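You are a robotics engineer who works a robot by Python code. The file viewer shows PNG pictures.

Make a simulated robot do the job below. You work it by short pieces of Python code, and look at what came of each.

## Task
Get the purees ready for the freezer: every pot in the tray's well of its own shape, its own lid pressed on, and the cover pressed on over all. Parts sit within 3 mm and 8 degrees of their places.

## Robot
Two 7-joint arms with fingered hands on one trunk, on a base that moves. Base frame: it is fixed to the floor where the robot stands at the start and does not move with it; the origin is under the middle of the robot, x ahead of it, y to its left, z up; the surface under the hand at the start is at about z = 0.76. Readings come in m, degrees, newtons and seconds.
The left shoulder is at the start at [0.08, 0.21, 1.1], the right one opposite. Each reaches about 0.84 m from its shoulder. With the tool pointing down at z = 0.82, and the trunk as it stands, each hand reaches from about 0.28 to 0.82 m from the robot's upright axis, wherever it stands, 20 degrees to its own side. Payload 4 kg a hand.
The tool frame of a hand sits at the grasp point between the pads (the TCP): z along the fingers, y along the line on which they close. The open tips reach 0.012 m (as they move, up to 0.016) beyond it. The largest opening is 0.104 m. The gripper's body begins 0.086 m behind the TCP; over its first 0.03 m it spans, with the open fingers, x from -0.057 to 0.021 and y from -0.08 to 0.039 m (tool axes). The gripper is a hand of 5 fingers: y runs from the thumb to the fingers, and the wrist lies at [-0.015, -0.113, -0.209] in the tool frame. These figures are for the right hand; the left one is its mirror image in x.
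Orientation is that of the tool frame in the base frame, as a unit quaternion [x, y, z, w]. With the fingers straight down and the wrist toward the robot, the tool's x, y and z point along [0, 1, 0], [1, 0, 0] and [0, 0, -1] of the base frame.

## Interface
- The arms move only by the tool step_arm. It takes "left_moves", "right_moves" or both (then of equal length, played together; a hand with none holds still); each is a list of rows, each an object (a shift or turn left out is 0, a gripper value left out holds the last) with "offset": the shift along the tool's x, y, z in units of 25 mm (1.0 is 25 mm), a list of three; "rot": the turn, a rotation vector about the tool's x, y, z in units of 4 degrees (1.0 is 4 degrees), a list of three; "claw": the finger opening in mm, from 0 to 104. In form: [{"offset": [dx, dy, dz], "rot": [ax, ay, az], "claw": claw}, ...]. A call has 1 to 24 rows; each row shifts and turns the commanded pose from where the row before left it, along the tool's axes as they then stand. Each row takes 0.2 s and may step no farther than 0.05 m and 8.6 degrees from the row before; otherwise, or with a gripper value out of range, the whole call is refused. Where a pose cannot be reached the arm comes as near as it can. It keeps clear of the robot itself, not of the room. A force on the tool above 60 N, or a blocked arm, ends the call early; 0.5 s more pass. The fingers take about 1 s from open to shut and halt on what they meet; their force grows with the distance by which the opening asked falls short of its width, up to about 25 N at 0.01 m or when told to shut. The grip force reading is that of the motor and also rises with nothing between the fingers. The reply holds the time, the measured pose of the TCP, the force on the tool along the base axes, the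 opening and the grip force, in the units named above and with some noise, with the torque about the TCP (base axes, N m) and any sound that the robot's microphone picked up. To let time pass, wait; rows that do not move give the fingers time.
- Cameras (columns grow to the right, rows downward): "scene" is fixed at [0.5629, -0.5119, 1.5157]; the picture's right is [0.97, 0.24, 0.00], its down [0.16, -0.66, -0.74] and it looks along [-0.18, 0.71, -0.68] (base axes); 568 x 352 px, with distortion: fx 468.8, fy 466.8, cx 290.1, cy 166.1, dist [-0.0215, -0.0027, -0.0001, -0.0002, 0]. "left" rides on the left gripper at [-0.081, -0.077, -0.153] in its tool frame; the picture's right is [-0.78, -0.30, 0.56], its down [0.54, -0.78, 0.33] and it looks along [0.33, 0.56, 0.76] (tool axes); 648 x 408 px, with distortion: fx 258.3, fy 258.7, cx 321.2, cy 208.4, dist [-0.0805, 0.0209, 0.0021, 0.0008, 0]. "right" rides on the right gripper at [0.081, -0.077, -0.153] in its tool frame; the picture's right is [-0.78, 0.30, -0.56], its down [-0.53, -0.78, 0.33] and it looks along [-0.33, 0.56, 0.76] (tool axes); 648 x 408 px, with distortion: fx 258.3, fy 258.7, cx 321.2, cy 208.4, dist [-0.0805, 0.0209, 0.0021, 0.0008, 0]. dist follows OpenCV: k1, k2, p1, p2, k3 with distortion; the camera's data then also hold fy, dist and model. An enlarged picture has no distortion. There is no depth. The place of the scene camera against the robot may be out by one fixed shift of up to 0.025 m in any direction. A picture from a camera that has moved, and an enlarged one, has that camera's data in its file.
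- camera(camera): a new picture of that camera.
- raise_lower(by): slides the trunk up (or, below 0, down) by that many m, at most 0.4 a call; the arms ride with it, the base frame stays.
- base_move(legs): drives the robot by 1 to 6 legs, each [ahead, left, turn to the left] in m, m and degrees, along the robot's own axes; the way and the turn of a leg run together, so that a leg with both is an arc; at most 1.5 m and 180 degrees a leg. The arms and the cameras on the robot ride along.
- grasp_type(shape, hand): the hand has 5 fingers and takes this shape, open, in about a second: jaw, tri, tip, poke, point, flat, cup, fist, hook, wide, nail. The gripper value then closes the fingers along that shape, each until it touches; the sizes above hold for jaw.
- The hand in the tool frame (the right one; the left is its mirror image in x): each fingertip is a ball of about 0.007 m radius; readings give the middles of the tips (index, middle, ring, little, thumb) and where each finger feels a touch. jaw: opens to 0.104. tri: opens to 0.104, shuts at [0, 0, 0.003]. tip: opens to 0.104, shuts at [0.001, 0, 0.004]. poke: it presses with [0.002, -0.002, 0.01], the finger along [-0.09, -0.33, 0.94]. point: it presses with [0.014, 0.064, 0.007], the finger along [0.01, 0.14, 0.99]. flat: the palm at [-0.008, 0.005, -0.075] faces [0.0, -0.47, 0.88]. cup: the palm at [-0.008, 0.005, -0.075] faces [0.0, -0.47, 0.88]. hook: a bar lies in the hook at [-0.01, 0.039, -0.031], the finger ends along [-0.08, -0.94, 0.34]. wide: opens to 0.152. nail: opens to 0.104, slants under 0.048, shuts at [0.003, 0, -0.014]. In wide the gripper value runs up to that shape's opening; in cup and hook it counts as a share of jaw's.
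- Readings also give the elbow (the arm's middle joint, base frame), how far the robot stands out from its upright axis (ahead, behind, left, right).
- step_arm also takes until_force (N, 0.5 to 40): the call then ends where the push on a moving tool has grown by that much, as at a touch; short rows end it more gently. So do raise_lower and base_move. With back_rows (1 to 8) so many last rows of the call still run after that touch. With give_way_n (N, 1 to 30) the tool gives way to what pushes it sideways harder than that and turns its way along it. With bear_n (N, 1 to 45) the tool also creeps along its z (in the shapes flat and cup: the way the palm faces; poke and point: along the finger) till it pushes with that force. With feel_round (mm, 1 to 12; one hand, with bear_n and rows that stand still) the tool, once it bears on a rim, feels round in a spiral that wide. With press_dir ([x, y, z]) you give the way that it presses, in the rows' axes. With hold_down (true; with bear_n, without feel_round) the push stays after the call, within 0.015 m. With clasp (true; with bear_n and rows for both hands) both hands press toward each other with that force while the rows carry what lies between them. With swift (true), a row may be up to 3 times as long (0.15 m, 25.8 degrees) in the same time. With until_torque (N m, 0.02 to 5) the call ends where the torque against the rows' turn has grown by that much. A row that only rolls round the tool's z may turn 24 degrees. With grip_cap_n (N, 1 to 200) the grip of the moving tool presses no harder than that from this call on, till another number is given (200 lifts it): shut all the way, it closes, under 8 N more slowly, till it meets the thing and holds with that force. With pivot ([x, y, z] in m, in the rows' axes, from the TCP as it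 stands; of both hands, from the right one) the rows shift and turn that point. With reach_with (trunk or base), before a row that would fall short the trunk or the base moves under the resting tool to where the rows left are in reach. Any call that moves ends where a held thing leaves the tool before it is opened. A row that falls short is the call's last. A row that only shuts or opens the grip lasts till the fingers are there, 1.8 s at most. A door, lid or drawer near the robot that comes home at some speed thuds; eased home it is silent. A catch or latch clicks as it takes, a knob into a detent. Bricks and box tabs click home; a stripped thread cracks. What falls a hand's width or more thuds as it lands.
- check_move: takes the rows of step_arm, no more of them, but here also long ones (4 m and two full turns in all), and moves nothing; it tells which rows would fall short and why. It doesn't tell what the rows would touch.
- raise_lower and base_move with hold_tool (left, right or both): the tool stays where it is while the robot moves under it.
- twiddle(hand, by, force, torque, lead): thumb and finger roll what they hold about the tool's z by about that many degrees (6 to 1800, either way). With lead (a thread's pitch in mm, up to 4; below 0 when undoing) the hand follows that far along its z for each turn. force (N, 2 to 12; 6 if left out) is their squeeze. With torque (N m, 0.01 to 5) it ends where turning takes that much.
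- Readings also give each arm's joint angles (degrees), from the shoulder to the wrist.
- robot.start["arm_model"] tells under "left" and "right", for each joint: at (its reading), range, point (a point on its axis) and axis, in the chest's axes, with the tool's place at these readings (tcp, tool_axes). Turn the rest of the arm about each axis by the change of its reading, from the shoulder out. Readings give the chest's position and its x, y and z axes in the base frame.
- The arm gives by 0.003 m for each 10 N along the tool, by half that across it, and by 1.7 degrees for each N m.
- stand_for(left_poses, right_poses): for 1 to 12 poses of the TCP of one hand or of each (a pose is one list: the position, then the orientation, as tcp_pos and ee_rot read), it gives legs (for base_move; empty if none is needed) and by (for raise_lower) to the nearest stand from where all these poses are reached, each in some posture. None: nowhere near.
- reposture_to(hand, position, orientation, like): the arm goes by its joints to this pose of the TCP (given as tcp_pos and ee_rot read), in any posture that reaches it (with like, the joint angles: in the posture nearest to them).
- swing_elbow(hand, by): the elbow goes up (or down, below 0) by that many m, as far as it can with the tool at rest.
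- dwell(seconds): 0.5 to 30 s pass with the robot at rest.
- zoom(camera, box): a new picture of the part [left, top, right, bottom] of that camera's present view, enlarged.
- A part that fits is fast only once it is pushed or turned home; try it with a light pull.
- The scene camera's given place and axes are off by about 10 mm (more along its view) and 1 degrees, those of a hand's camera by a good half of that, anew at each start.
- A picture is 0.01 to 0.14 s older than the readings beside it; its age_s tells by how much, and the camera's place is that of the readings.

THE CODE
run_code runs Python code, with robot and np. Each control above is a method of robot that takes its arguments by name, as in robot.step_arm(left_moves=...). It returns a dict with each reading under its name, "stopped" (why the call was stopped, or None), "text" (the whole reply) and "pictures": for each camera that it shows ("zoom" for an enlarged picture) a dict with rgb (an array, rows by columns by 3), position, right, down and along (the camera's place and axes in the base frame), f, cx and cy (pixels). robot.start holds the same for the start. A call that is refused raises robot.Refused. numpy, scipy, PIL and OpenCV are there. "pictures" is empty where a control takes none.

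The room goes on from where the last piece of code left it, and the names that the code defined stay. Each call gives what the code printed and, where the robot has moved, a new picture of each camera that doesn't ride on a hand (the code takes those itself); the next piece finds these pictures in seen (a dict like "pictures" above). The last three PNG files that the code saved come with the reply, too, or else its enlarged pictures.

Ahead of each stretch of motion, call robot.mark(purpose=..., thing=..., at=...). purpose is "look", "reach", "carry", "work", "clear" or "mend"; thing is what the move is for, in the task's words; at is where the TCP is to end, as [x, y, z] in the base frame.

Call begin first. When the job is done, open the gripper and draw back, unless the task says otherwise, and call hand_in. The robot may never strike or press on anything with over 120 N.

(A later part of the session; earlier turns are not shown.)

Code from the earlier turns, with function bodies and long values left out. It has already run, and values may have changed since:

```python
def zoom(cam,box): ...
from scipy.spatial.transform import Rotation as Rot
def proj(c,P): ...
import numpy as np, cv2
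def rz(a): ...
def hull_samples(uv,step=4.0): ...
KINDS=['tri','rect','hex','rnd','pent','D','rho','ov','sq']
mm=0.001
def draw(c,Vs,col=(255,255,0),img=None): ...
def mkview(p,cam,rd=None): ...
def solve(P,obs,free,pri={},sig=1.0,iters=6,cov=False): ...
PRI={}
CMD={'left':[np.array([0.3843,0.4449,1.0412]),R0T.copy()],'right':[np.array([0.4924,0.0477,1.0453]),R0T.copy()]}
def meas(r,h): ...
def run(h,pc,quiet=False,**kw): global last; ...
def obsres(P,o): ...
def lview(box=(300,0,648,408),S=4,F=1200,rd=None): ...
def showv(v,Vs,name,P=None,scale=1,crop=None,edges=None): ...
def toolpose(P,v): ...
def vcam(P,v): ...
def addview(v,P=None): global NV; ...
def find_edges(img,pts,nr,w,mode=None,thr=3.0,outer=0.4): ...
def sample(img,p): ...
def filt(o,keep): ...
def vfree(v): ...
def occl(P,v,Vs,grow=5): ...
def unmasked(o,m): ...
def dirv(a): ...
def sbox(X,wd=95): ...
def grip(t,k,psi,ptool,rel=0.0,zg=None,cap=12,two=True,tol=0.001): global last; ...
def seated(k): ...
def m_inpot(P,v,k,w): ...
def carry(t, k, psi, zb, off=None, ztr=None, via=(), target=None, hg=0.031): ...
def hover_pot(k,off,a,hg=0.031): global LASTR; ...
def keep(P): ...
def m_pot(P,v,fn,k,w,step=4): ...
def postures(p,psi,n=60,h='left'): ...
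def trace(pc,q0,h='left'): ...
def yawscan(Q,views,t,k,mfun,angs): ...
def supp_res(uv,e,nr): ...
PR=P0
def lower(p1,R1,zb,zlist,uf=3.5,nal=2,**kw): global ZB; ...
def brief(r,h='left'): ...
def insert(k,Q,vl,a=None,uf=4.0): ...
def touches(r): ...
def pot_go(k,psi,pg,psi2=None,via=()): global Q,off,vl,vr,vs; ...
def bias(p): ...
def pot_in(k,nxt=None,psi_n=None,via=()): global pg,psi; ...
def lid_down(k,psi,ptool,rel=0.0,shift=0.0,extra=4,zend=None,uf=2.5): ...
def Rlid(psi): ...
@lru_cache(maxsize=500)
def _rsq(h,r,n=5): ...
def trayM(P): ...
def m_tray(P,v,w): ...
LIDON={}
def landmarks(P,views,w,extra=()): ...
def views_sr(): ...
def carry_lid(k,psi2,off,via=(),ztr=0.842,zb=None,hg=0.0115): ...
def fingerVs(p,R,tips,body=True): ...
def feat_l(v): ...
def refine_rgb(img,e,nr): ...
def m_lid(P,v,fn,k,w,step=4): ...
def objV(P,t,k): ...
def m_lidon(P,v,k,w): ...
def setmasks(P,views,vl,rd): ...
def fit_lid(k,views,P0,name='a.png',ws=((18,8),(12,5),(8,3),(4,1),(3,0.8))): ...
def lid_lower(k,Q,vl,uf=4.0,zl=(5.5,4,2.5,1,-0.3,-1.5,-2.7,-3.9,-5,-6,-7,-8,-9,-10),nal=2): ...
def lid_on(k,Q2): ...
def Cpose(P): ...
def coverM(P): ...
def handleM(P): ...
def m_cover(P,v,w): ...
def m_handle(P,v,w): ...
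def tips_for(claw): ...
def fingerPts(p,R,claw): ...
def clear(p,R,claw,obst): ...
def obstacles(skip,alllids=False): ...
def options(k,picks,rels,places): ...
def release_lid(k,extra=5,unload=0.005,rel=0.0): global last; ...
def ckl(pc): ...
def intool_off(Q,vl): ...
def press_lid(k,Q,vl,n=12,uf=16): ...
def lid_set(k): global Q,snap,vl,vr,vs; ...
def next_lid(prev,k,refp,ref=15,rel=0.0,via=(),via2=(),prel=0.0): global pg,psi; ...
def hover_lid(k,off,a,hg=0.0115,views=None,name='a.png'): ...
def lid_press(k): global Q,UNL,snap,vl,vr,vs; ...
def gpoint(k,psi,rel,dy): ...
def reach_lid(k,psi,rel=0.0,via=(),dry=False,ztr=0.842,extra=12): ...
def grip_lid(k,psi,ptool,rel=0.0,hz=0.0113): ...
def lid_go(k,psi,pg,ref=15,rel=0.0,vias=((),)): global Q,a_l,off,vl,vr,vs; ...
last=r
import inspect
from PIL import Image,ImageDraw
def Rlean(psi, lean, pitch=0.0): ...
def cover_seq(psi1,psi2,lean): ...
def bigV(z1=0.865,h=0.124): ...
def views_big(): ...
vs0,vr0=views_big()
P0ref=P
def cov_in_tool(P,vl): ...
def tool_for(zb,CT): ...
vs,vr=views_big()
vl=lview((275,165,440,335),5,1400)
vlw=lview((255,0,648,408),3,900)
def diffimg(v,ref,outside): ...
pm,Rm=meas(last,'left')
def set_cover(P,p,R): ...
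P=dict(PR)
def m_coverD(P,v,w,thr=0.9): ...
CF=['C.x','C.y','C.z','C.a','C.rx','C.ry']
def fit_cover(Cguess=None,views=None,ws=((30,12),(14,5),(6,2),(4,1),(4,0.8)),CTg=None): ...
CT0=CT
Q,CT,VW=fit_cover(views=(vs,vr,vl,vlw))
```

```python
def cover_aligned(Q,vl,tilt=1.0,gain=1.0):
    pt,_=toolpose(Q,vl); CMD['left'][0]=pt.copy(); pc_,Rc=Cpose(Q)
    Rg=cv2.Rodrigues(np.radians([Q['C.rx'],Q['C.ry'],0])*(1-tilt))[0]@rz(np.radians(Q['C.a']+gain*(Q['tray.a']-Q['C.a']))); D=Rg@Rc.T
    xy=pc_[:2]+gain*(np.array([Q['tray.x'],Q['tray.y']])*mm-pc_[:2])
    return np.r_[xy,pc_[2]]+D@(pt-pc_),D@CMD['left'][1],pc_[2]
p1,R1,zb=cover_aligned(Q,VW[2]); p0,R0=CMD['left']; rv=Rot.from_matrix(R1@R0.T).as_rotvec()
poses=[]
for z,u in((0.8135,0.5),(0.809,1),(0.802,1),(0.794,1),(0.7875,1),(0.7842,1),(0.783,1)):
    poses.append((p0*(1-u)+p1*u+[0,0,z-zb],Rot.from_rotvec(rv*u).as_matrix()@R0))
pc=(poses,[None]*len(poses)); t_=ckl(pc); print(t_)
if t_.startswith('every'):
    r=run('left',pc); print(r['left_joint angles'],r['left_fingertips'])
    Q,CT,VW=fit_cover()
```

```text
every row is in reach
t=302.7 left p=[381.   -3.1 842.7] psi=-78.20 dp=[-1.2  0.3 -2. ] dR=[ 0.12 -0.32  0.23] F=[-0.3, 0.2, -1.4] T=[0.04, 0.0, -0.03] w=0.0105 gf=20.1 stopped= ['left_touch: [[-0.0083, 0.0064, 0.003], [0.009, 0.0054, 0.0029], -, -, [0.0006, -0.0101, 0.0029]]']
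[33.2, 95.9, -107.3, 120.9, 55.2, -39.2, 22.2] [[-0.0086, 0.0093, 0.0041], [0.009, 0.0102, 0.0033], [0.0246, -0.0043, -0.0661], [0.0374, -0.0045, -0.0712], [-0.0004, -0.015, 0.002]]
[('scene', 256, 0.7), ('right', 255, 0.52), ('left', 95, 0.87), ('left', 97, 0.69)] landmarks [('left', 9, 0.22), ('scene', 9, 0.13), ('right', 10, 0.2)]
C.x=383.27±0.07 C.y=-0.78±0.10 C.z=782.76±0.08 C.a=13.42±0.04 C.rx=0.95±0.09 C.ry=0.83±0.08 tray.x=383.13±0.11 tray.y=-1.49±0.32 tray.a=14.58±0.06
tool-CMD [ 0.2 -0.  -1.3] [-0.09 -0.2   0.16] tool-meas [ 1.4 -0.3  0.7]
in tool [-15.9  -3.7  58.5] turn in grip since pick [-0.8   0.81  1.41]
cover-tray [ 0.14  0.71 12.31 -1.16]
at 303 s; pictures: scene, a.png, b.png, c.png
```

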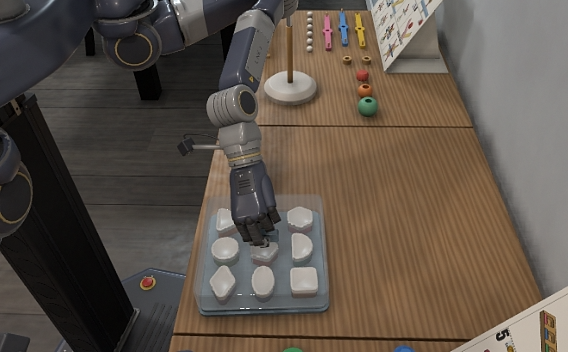

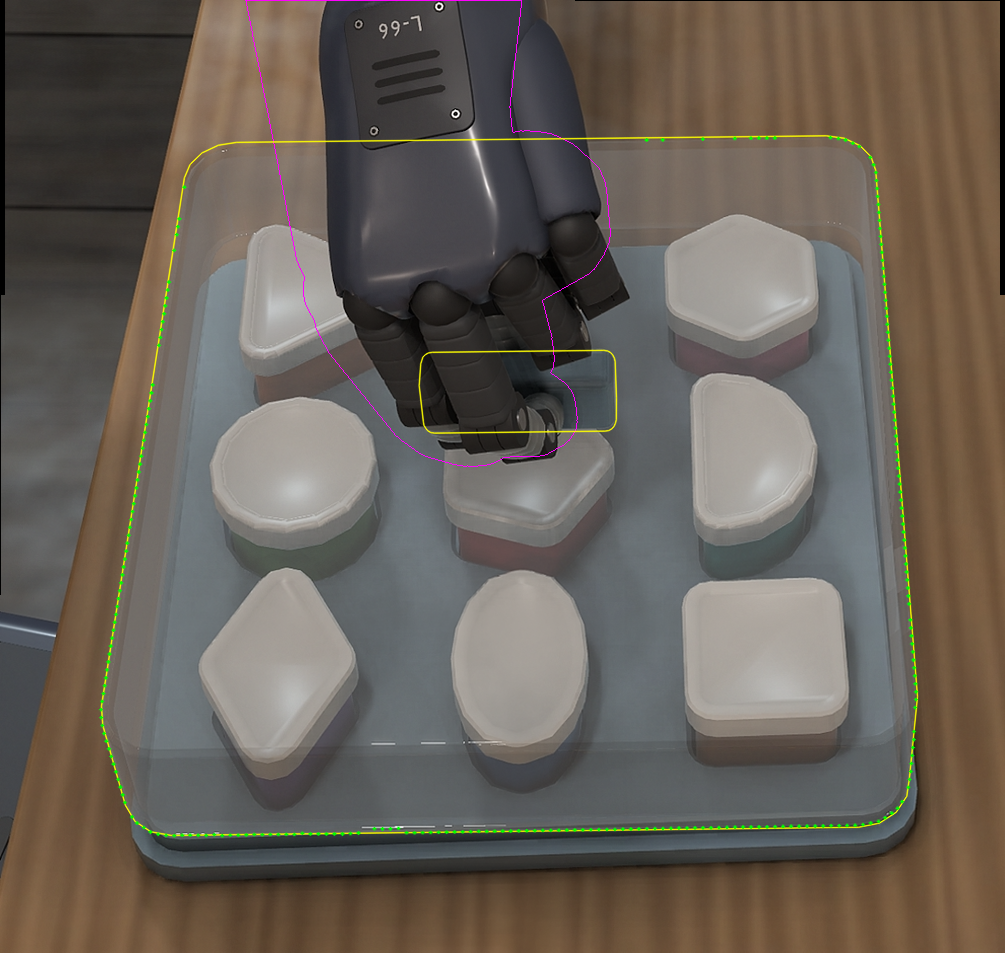

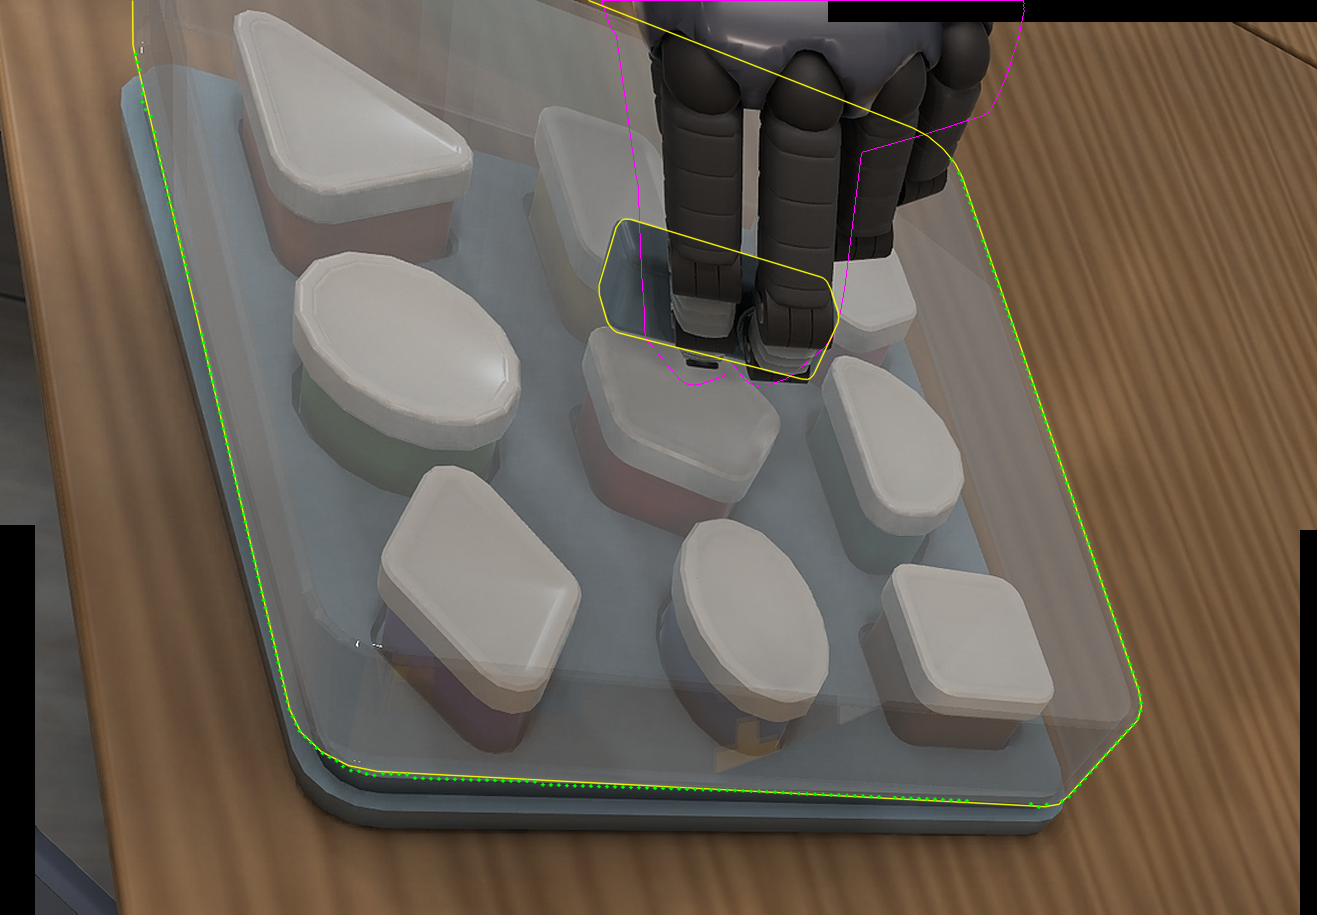

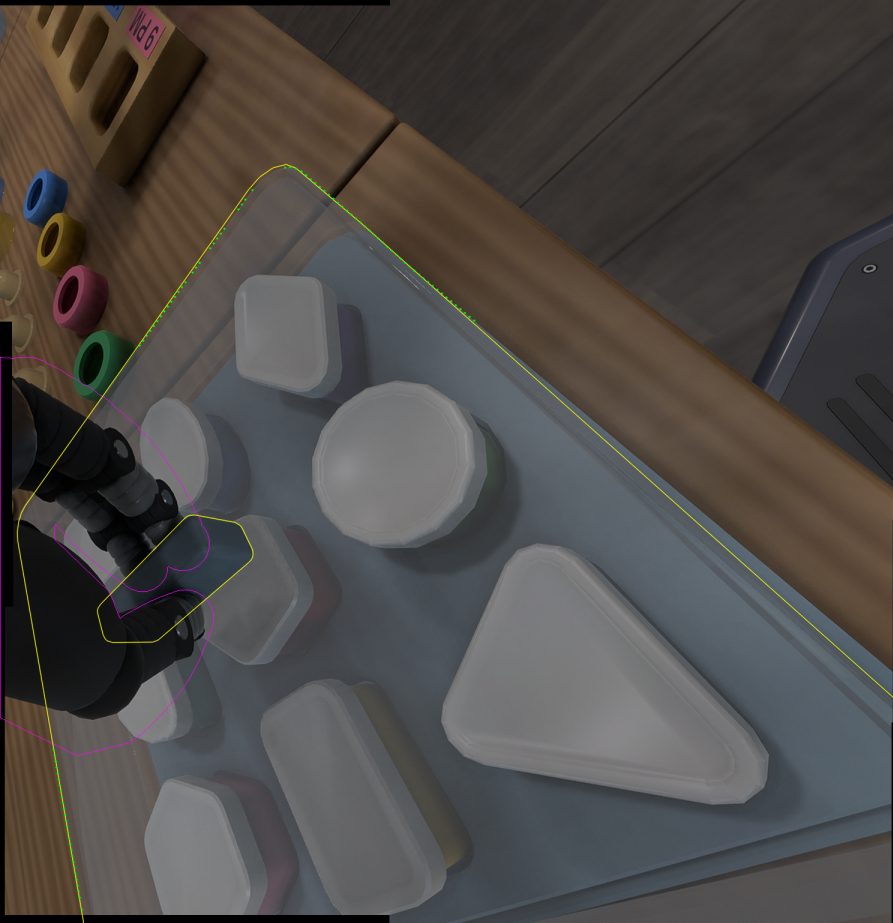

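```python
for i in range(2):
    Q,CT,VW=fit_cover()
```

```text
[('scene', 233, 0.53), ('right', 206, 0.86), ('left', 106, 1.01), ('left', 90, 0.55)] landmarks [('left', 9, 0.23), ('scene', 9, 0.13), ('right', 10, 0.2)]
C.x=383.00±0.09 C.y=-0.36±0.11 C.z=782.91±0.08 C.a=13.53±0.05 C.rx=1.33±0.10 C.ry=1.03±0.09 tray.x=383.10±0.11 tray.y=-1.34±0.31 tray.a=14.59±0.06
tool-CMD [ 0.2 -0.  -1.3] [-0.08 -0.2   0.17] tool-meas [ 1.4 -0.3  0.7]
in tool [-16.   -4.1  58.3] turn in grip since pick [-0.42  1.    1.51]
cover-tray [-0.1   0.97 12.46 -1.06]
[('scene', 255, 0.69), ('right', 253, 0.57), ('left', 96, 0.87), ('left', 96, 0.62)] landmarks [('left', 9, 0.23), ('scene', 9, 0.13), ('right', 10, 0.19)]
C.x=383.25±0.07 C.y=-0.73±0.10 C.z=782.79±0.08 C.a=13.43±0.04 C.rx=0.99±0.09 C.ry=0.85±0.08 tray.x=383.13±0.11 tray.y=-1.51±0.32 tray.a=14.58±0.06
tool-CMD [ 0.2 -0.  -1.3] [-0.09 -0.21  0.16] tool-meas [ 1.4 -0.3  0.7]
in tool [-15.9  -3.7  58.5] turn in grip since pick [-0.75  0.84  1.41]
cover-tray [ 0.12  0.78 12.34 -1.15]
at 303 s; pictures: a.png, b.png, c.png
```

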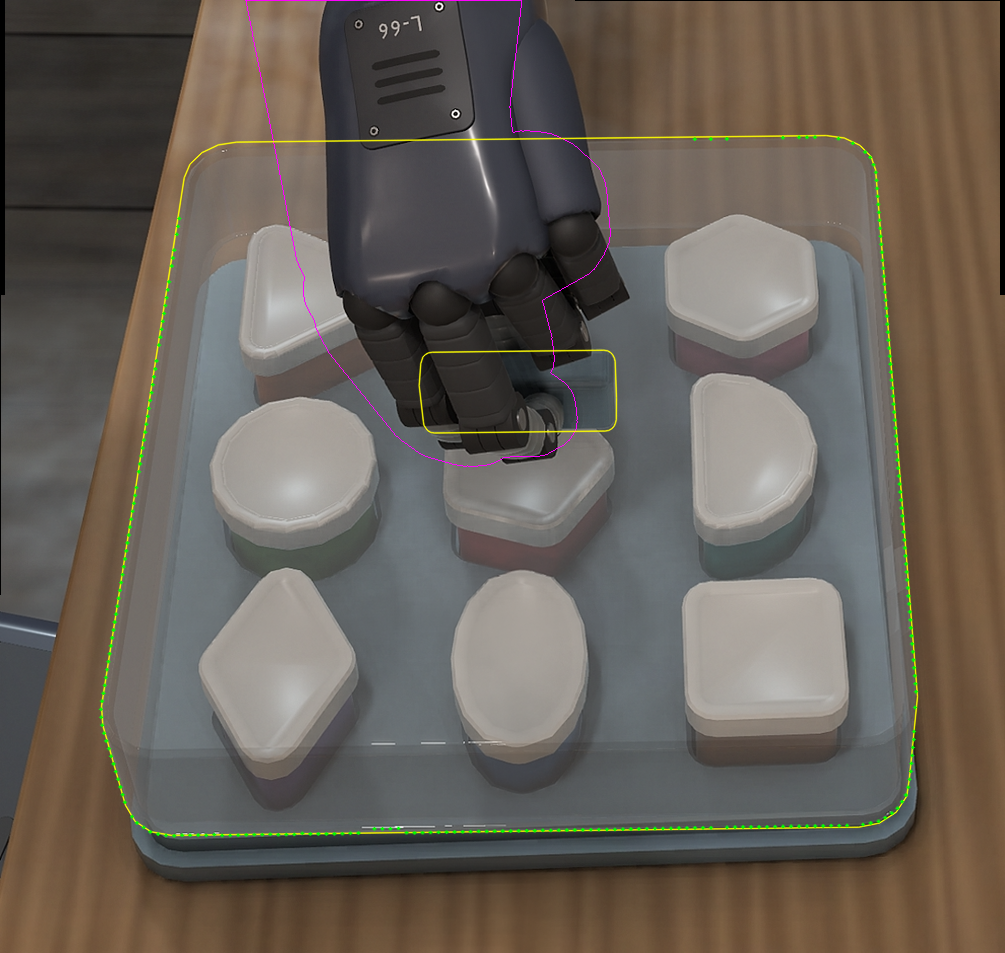

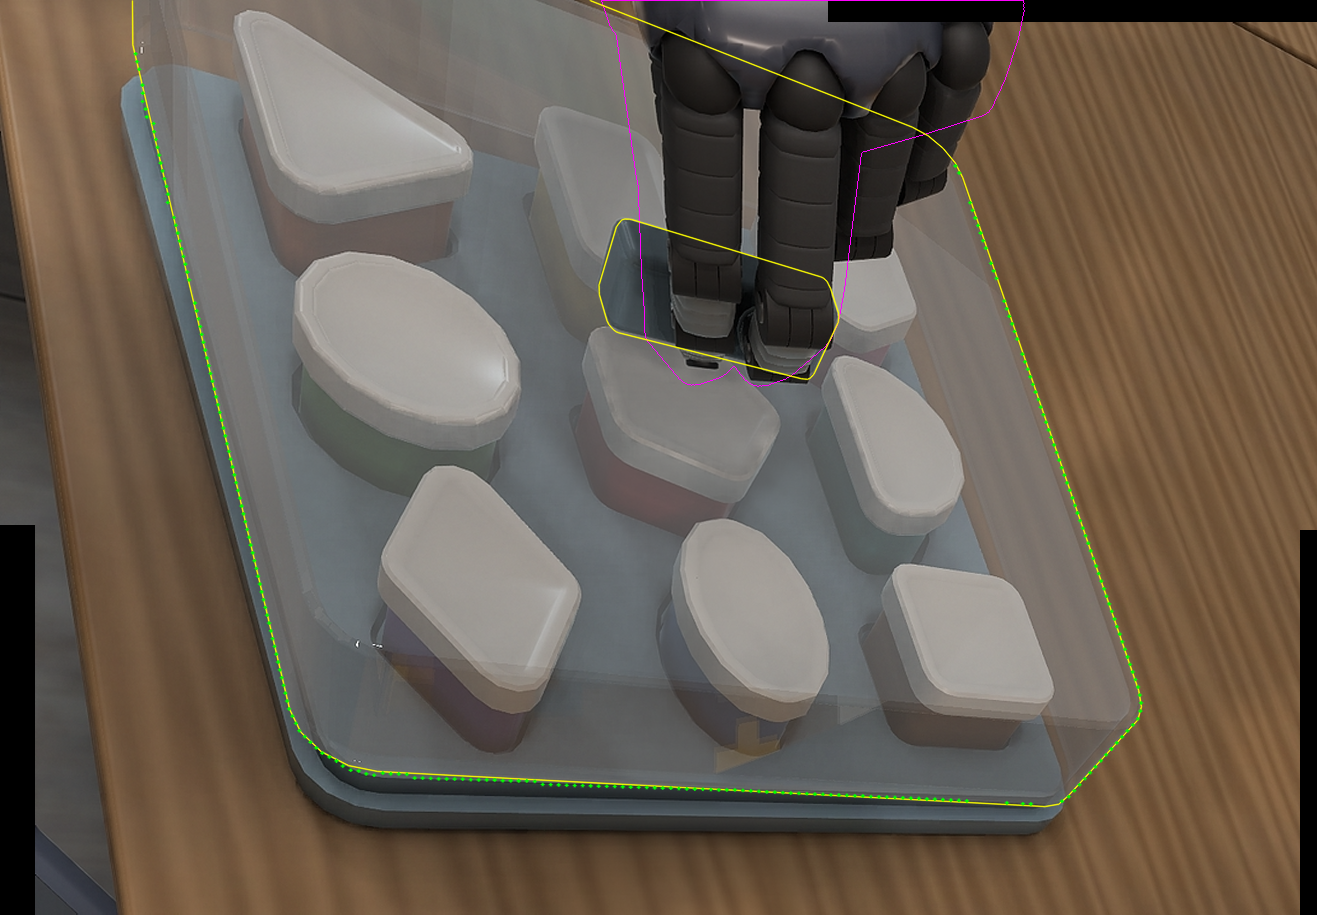

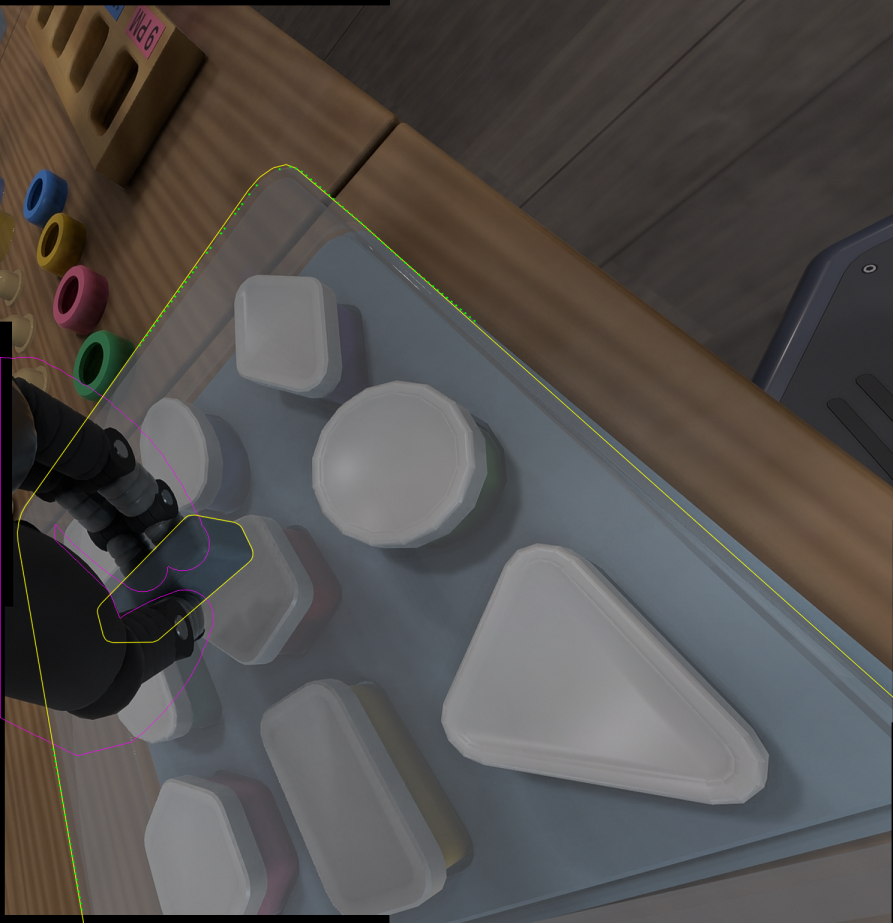

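```python
last=robot.dwell(seconds=1.0); brief(last,'left'); print(last['left_fingertips'])
Q,CT,VW=fit_cover()
```

```text
t=303.7 left p=[380.9  -3.1 842.9] psi=-78.20 dp=[-1.3  0.3 -1.8] dR=[ 0.12 -0.32  0.23] F=[-1.0, 0.7, -1.6] T=[-0.01, 0.0, -0.03] w=0.0101 gf=20.4 stopped= ['left_mean force: [-0.09, 0.07, -1.43]', 'left_touch: [[-0.0097, 0.0059, 0.0043], [0.0102, 0.0062, 0.0036], -, -, [0.0011, -0.0102, 0.0028]]']
[[-0.0086, 0.0095, 0.0039], [0.0104, 0.0104, 0.0035], [0.0246, -0.0043, -0.0661], [0.0374, -0.0045, -0.0712], [0.0015, -0.0148, 0.0028]]
[('scene', 271, 0.6), ('right', 262, 0.38), ('left', 77, 0.32), ('left', 91, 0.6)] landmarks [('left', 9, 0.24), ('scene', 9, 0.13), ('right', 10, 0.23)]
C.x=384.15±0.06 C.y=-0.85±0.08 C.z=782.77±0.07 C.a=12.64±0.04 C.rx=0.58±0.07 C.ry=0.28±0.07 tray.x=383.11±0.10 tray.y=-1.53±0.31 tray.a=14.59±0.05
tool-CMD [ 0.2 -0.  -1.2] [-0.07 -0.16  0.16] tool-meas [ 1.5 -0.3  0.6]
in tool [-15.   -3.4  58.8] turn in grip since pick [-1.2   0.23  0.62]
cover-tray [ 1.05  0.68 12.32 -1.94]
at 304 s; pictures: scene, a.png, b.png, c.png
```

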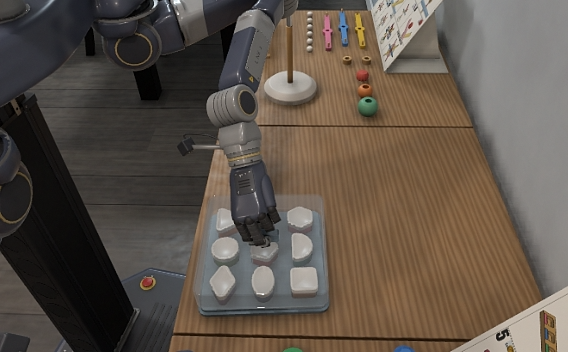

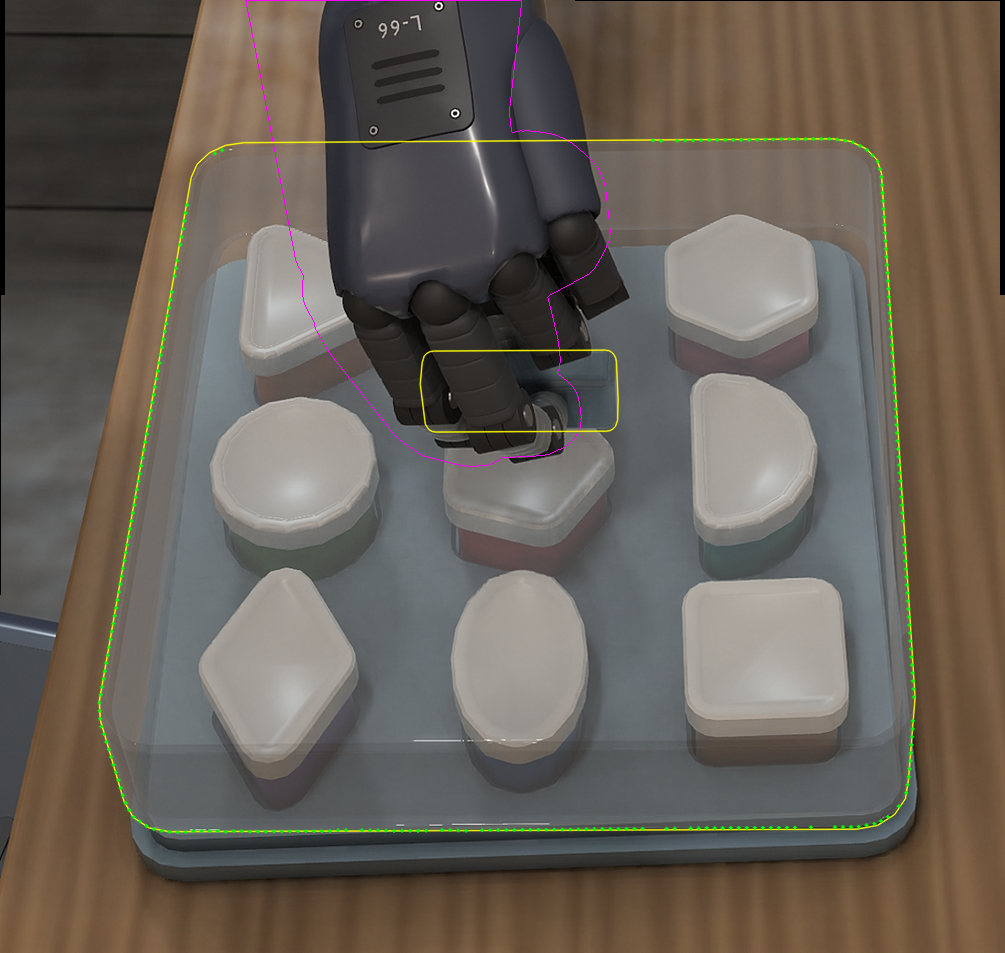

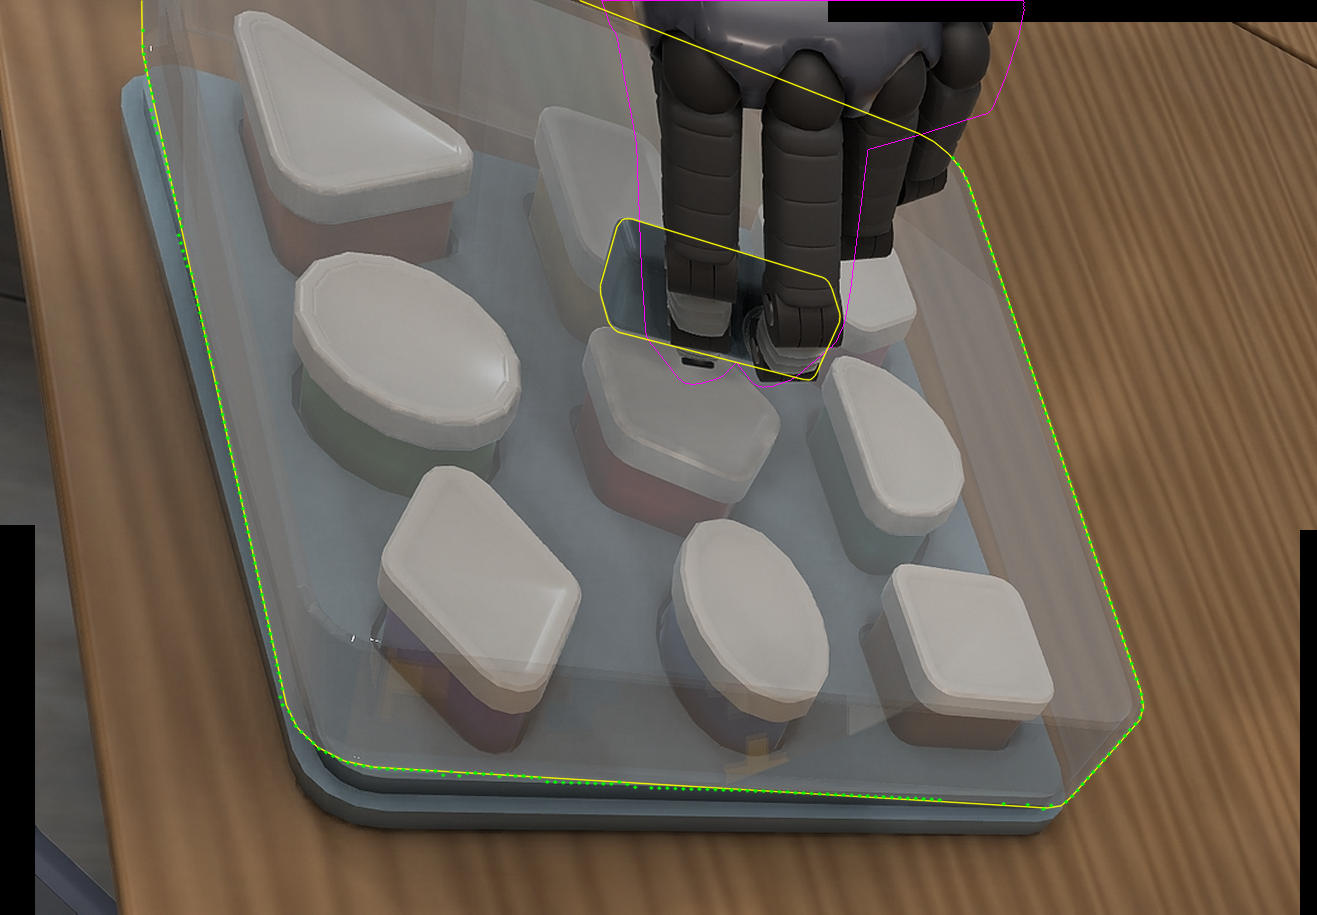

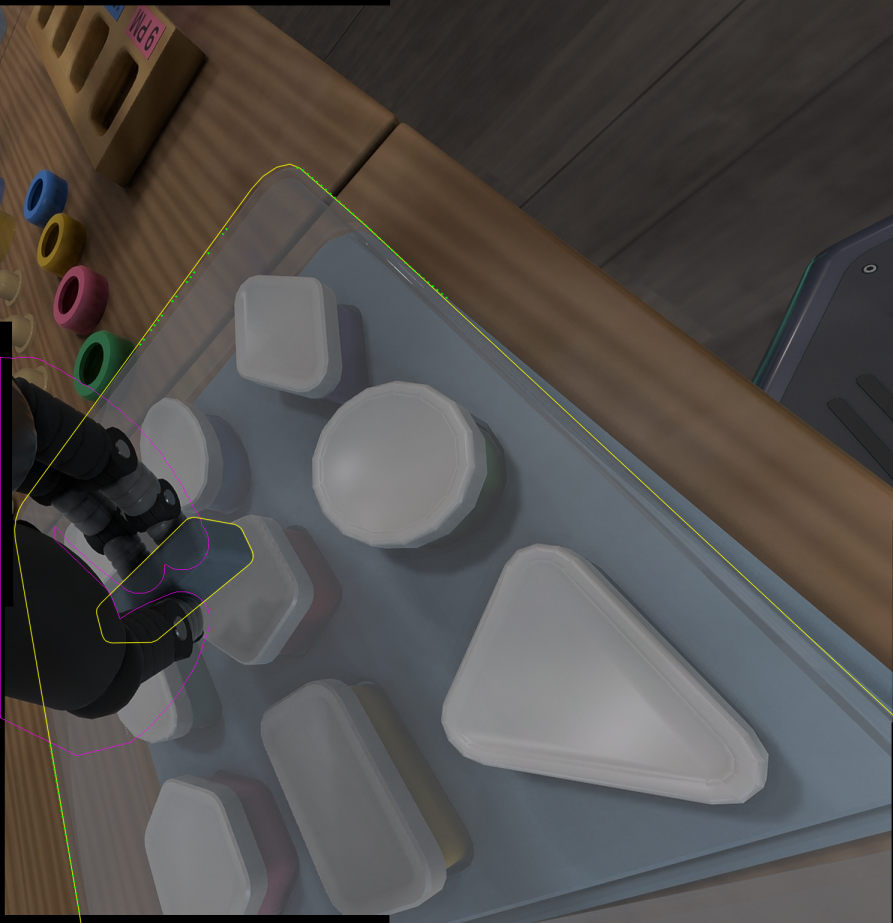

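```python
Qm=dict(Q); Qm.update({'C.x':383.7,'C.y':-0.8,'C.a':13.2,'C.rx':0.6,'C.ry':0.4})
p1,R1,zb=cover_aligned(Qm,VW[2]); print((p1-CMD['left'][0])*1000)
r=run('left',([(p1,R1)]*3,[0,None,None]),grip_cap_n=12); print(r['left_fingertips'])
Q,CT,VW=fit_cover()
```

```text
[-0.96737224 -0.13040926  0.01370891]
t=304.8 left p=[381.   -4.2 844.5] psi=-76.72 dp=[-0.4 -0.6  1. ] dR=[-0.3  -0.02  0.32] F=[-0.8, -0.1, -2.5] T=[0.02, -0.02, -0.01] w=0.0118 gf=12.2 stopped= ['left_mean force: [-0.08, 0.15, -1.45]', 'left_touch: [[-0.0088, 0.0056, 0.0037], [0.0107, 0.0063, 0.0028], -, -, [0.0007, -0.0099, 0.0029]]']
[[-0.0086, 0.0095, 0.0039], [0.0104, 0.0104, 0.0035], [0.0246, -0.0043, -0.0661], [0.0374, -0.0045, -0.0712], [0.0014, -0.0161, 0.0022]]
[('scene', 257, 0.58), ('right', 268, 0.47), ('left', 104, 0.61), ('left', 88, 0.47)] landmarks [('left', 9, 0.27), ('scene', 9, 0.15), ('right', 9, 0.27)]
C.x=383.13±0.06 C.y=-2.50±0.09 C.z=783.15±0.07 C.a=12.92±0.04 C.rx=-0.60±0.08 C.ry=-0.48±0.07 tray.x=383.11±0.11 tray.y=-1.37±0.32 tray.a=14.59±0.06
tool-CMD [-0.6 -0.4  0.4] [-0.48  0.09  0.25] tool-meas [-0.1  0.3 -0.6]
in tool [-14.7  -3.2  58.9] turn in grip since pick [-1.37 -0.38 -0.59]
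cover-tray [ 0.03 -1.13 12.7  -1.67]
at 305 s; pictures: scene, a.png, b.png, c.png
```

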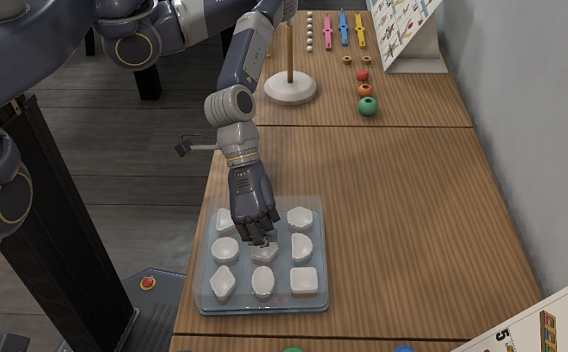

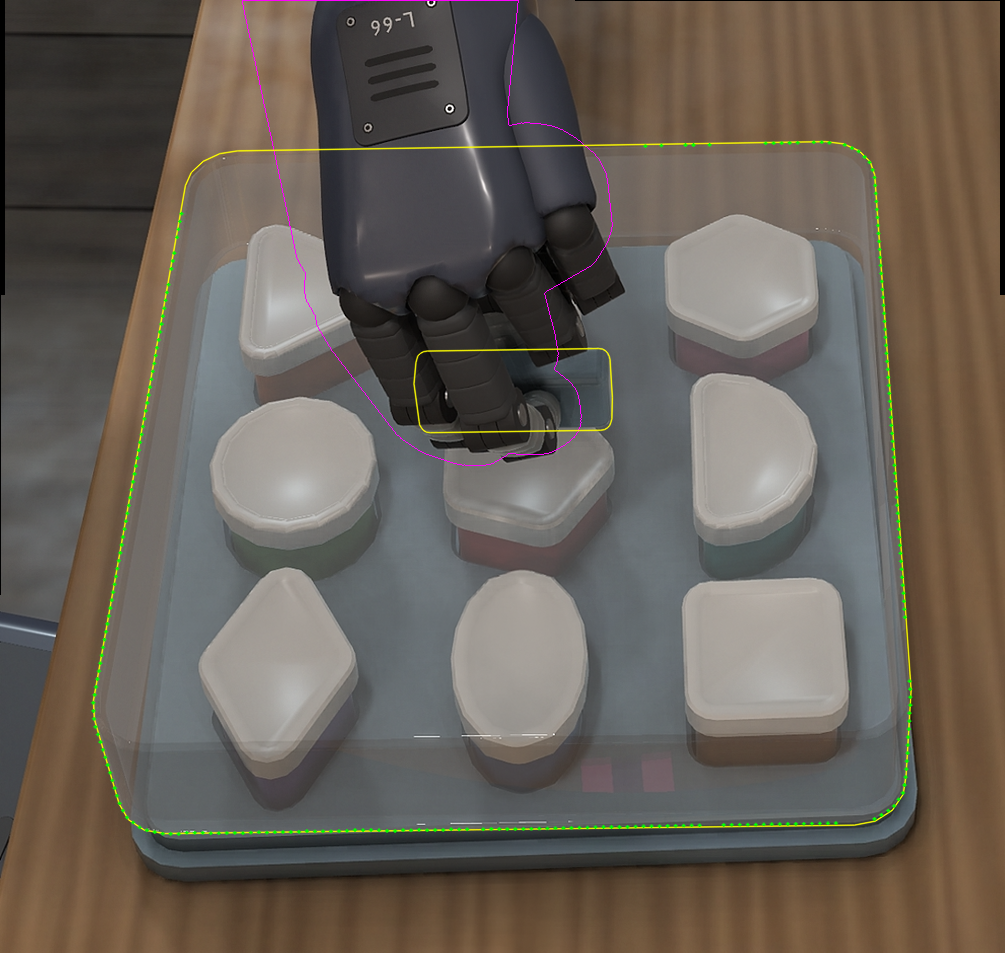

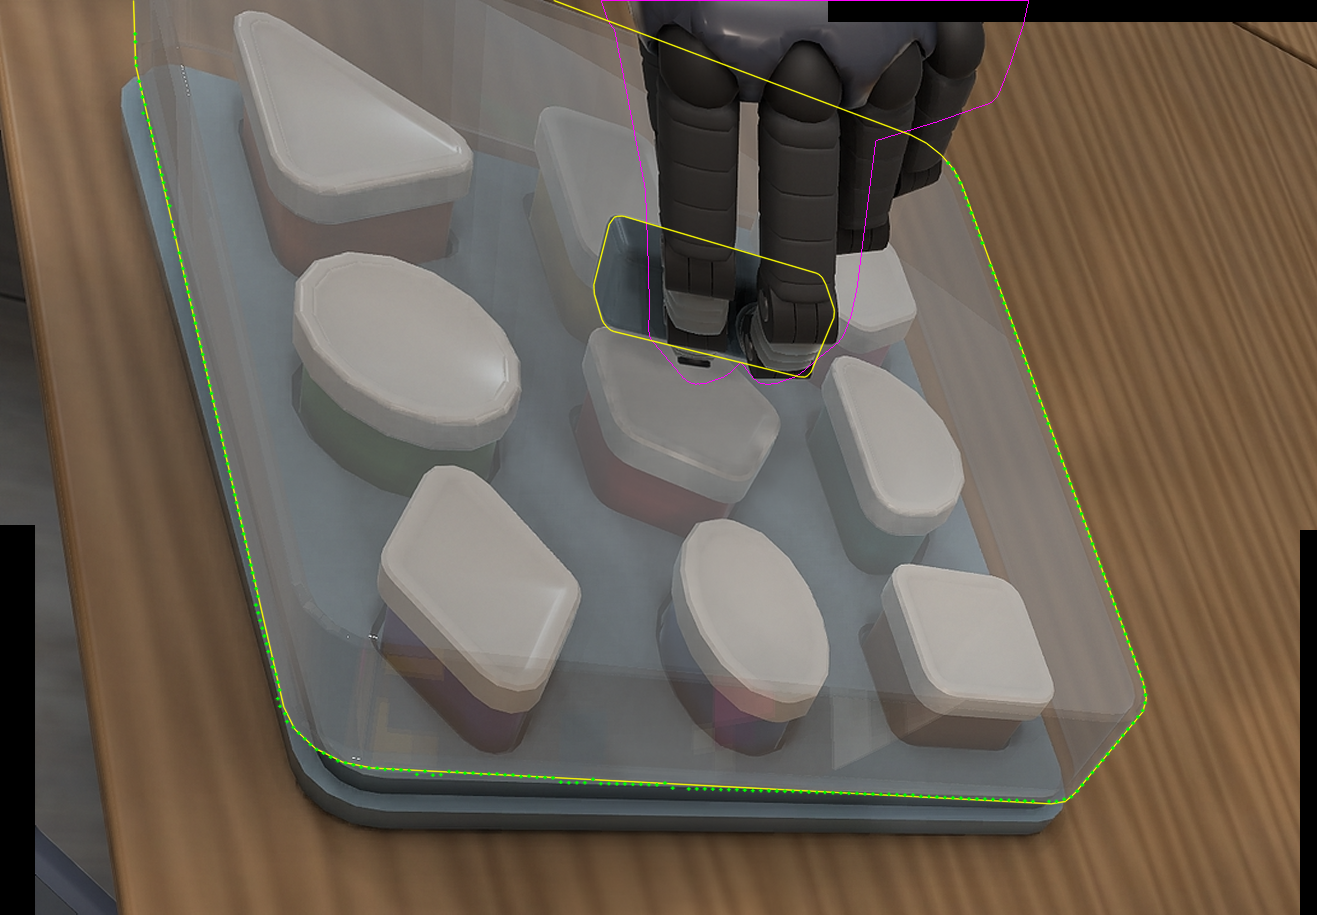

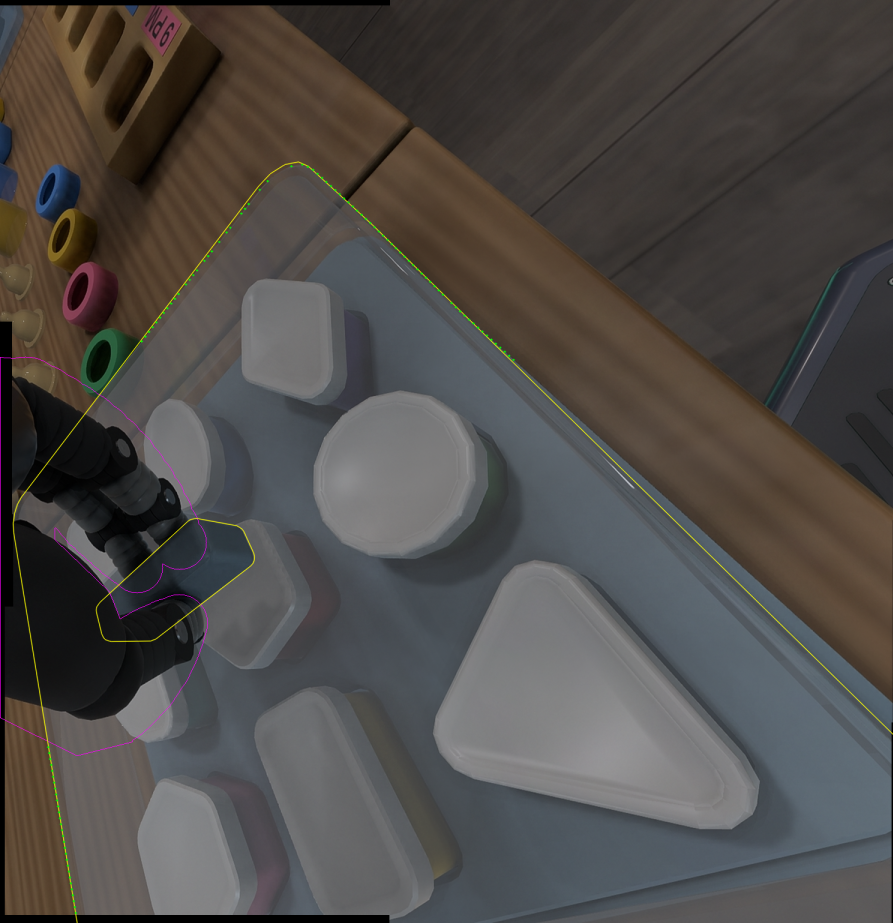

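```python
def edge_series(Q,n=24):
    # two spots on the cover's right-hand edge in the scene camera, near the two corners
    pc_,Rc=Cpose(Q); out=[]
    for loc in ([0.1159,-0.085,0.045],[0.1159,0.085,0.045]):
        X=pc_+Rc@np.array(loc); box=[int(round(b)) for b in sbox(X)]; rows=[]
        for i in range(n):
            p=zoom('scene',box); v=mkview(p,'scene'); o=m_cover(Q,v,8)
            if o is None or len(o['e'])<4: continue
            u=proj(vcam(Q,v),X[None])[0]; s=np.linalg.norm(o['e']-u,axis=1)<90
            if s.sum()<4: continue
            sc=np.linalg.norm(proj(vcam(Q,v),(X+Rc[:,0]*mm)[None])[0]-u)
            rows.append((p.get('age_s'),np.mean(obsres(Q,o)[s])/sc))
        out.append(np.array(sorted(rows,key=lambda r:-(r[0] or 0))))
    return out
print(zoom('scene',[300,250,395,309]).keys())
S=edge_series(Q)
for s in S: print(np.round(s.astype(float),3).tolist())
Image.new('RGB',(8,8)).save('a.png')
```

```text
dict_keys(['position', 'right', 'down', 'along', 'f', 'cx', 'cy', 'age_s', 'rgb'])
[[0.042, -0.227], [0.042, -0.228], [0.042, -0.227], [0.042, -0.227], [0.042, -0.227], [0.042, -0.227], [0.042, -0.226], [0.042, -0.226], [0.042, -0.227], [0.042, -0.227], [0.042, -0.226], [0.042, -0.226], [0.042, -0.227], [0.042, -0.227], [0.042, -0.227], [0.042, -0.226], [0.042, -0.227], [0.042, -0.227], [0.042, -0.227], [0.042, -0.227], [0.042, -0.227], [0.042, -0.227], [0.042, -0.227], [0.042, -0.227]]
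[[0.042, -0.211], [0.042, -0.203], [0.042, -0.209], [0.042, -0.205], [0.042, -0.21], [0.042, -0.213], [0.042, -0.213], [0.042, -0.203], [0.042, -0.209], [0.042, -0.204], [0.042, -0.207], [0.042, -0.208], [0.042, -0.21], [0.042, -0.21], [0.042, -0.21], [0.042, -0.213], [0.042, -0.208], [0.042, -0.208], [0.042, -0.205], [0.042, -0.212], [0.042, -0.208], [0.042, -0.217], [0.042, -0.207], [0.042, -0.208]]
at 305 s; pictures: a.png
```

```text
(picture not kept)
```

```python
def percam(Q,VW):
    vs,vr,vl,vlw=VW
    ages={c:zoom(c,[300,200,400,262])['age_s'] for c in('scene','right','left')}
    for v,f in((vs,lambda P:[m_coverD(P,vs,5)]),(vr,lambda P:[m_coverD(P,vr,5)]),(vlw,lambda P:[m_cover(P,vlw,6),m_handle(P,vl,6)])):
        P=dict(Q); pri={n:(Q[n],s) for n,s in zip(CF,(0.5,0.5,0.2,2,0.5,0.5))}
        for k in range(2):
            ob=[o for o in f(P) if o]; P=solve(P,ob,CF,pri,0.8,4)
        print(v['cam'],ages[v['cam']],[round(float(P[n]),2) for n in CF],[float(np.median(np.abs(obsres(P,o))).round(2)) for o in ob])
percam(Q,VW)
Image.fromarray(VW[0]['rgb'][720:900,80:950]).resize((1740,360)).save('a.png'); Image.fromarray(VW[1]['rgb'][690:860,260:1160]).resize((1800,340)).save('b.png')
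```

```text
scene 0.042 [383.33, -2.63, 782.95, 12.9, -0.95, -1.02] [0.21]
right 0.05 [383.17, -2.57, 782.96, 12.89, -0.68, -0.51] [0.31]
left 0.018 [383.26, -2.22, 783.0, 12.8, -0.17, -0.24] [0.81, 0.29]
at 305 s; pictures: a.png, b.png
```

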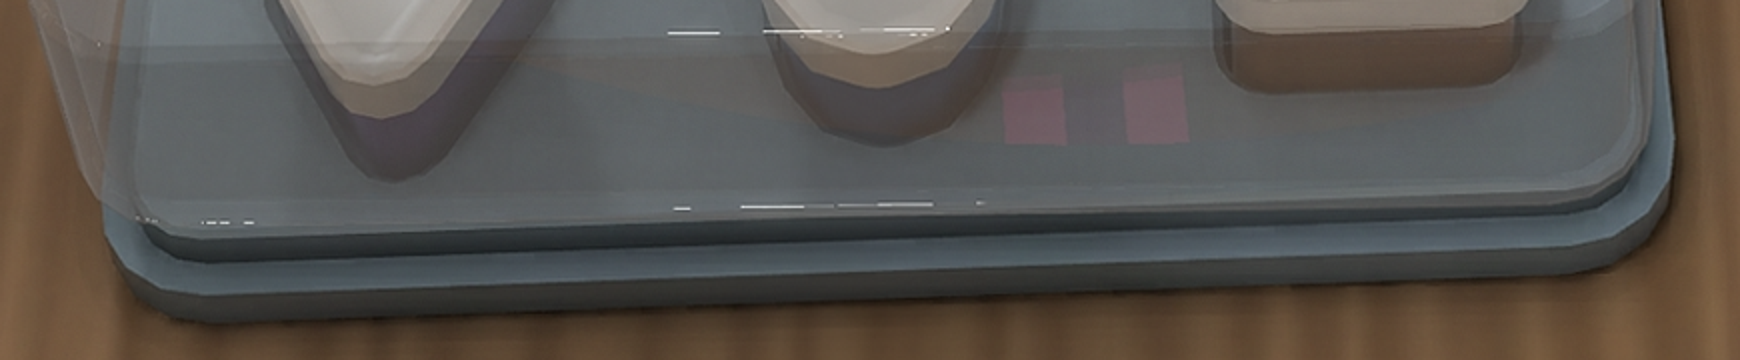

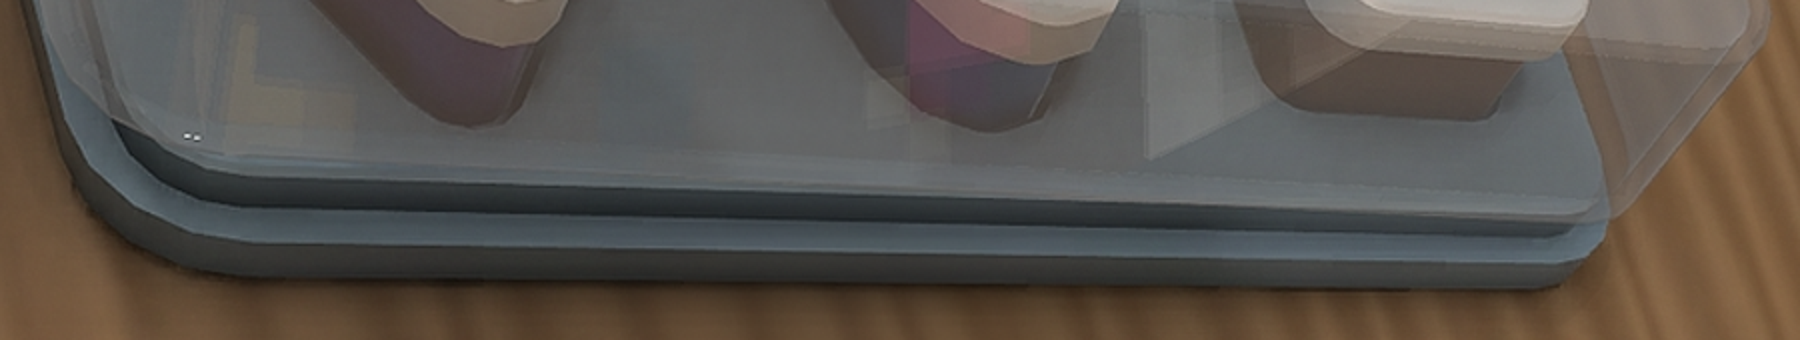

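```python
Qm=dict(Q); Qm.update({'C.x':383.25,'C.y':-2.4,'C.a':12.88-0.4,'C.rx':-0.45,'C.ry':-0.4,'tray.y':-1.6})
p1,R1,zb=cover_aligned(Qm,VW[2]); print((p1-CMD['left'][0])*1000)
robot.mark(purpose='carry',thing='cover',at=[p1[0],p1[1],p1[2]-zb+0.7705])
r=lower(p1,R1,zb,np.array([781.9,780.5,778.8,777,775,773,771.5,770,768.7,767.5])*mm,uf=4.0,nal=1); print(r['left_fingertips'])
Q,CT,VW=fit_cover()
```

```text
[0.35556636 0.25170368 0.00120712]
t=307.5 left p=[380.8  -3.  830.3] psi=-74.64 dp=[0. 0. 0.] dR=[-0.12 -0.38  0.3 ] F=[0.1, -0.2, -0.2] T=[-0.02, 0.01, -0.03] w=0.0112 gf=12.2 stopped=stopped in row 10 (left hand): the force on the tool changed by as much as was asked; the  ['left_touch: [[-0.0078, 0.0055, 0.0037], [0.0102, 0.0058, 0.0033], -, -, [0.0015, -0.0097, 0.0032]]']
base of held thing at z = 769.2
[[-0.0082, 0.0099, 0.0044], [0.0092, 0.0105, 0.0032], [0.0246, -0.0043, -0.0661], [0.0374, -0.0045, -0.0712], [0.001, -0.0152, 0.0024]]
[('scene', 265, 0.57), ('right', 128, 0.57), ('left', 190, 0.34), ('left', 80, 0.78)] landmarks [('left', 7, 0.24), ('scene', 8, 0.15), ('right', 8, 0.17)]
C.x=382.12±0.06 C.y=-1.61±0.08 C.z=770.23±0.08 C.a=14.64±0.03 C.rx=0.12±0.07 C.ry=0.68±0.08 tray.x=383.09±0.50 tray.y=-1.73±0.50 tray.a=14.60±0.50
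tool-CMD [-0.  -0.1  1. ] [-0.39 -0.24  0.12] tool-meas [ 0.4 -0.8  0.7]
in tool [-15.8  -3.6  58.6] turn in grip since pick [-1.19  0.64 -0.84]
cover-tray [-0.97  0.13 -0.22  0.03]
at 307 s; pictures: scene, a.png, b.png, c.png
```

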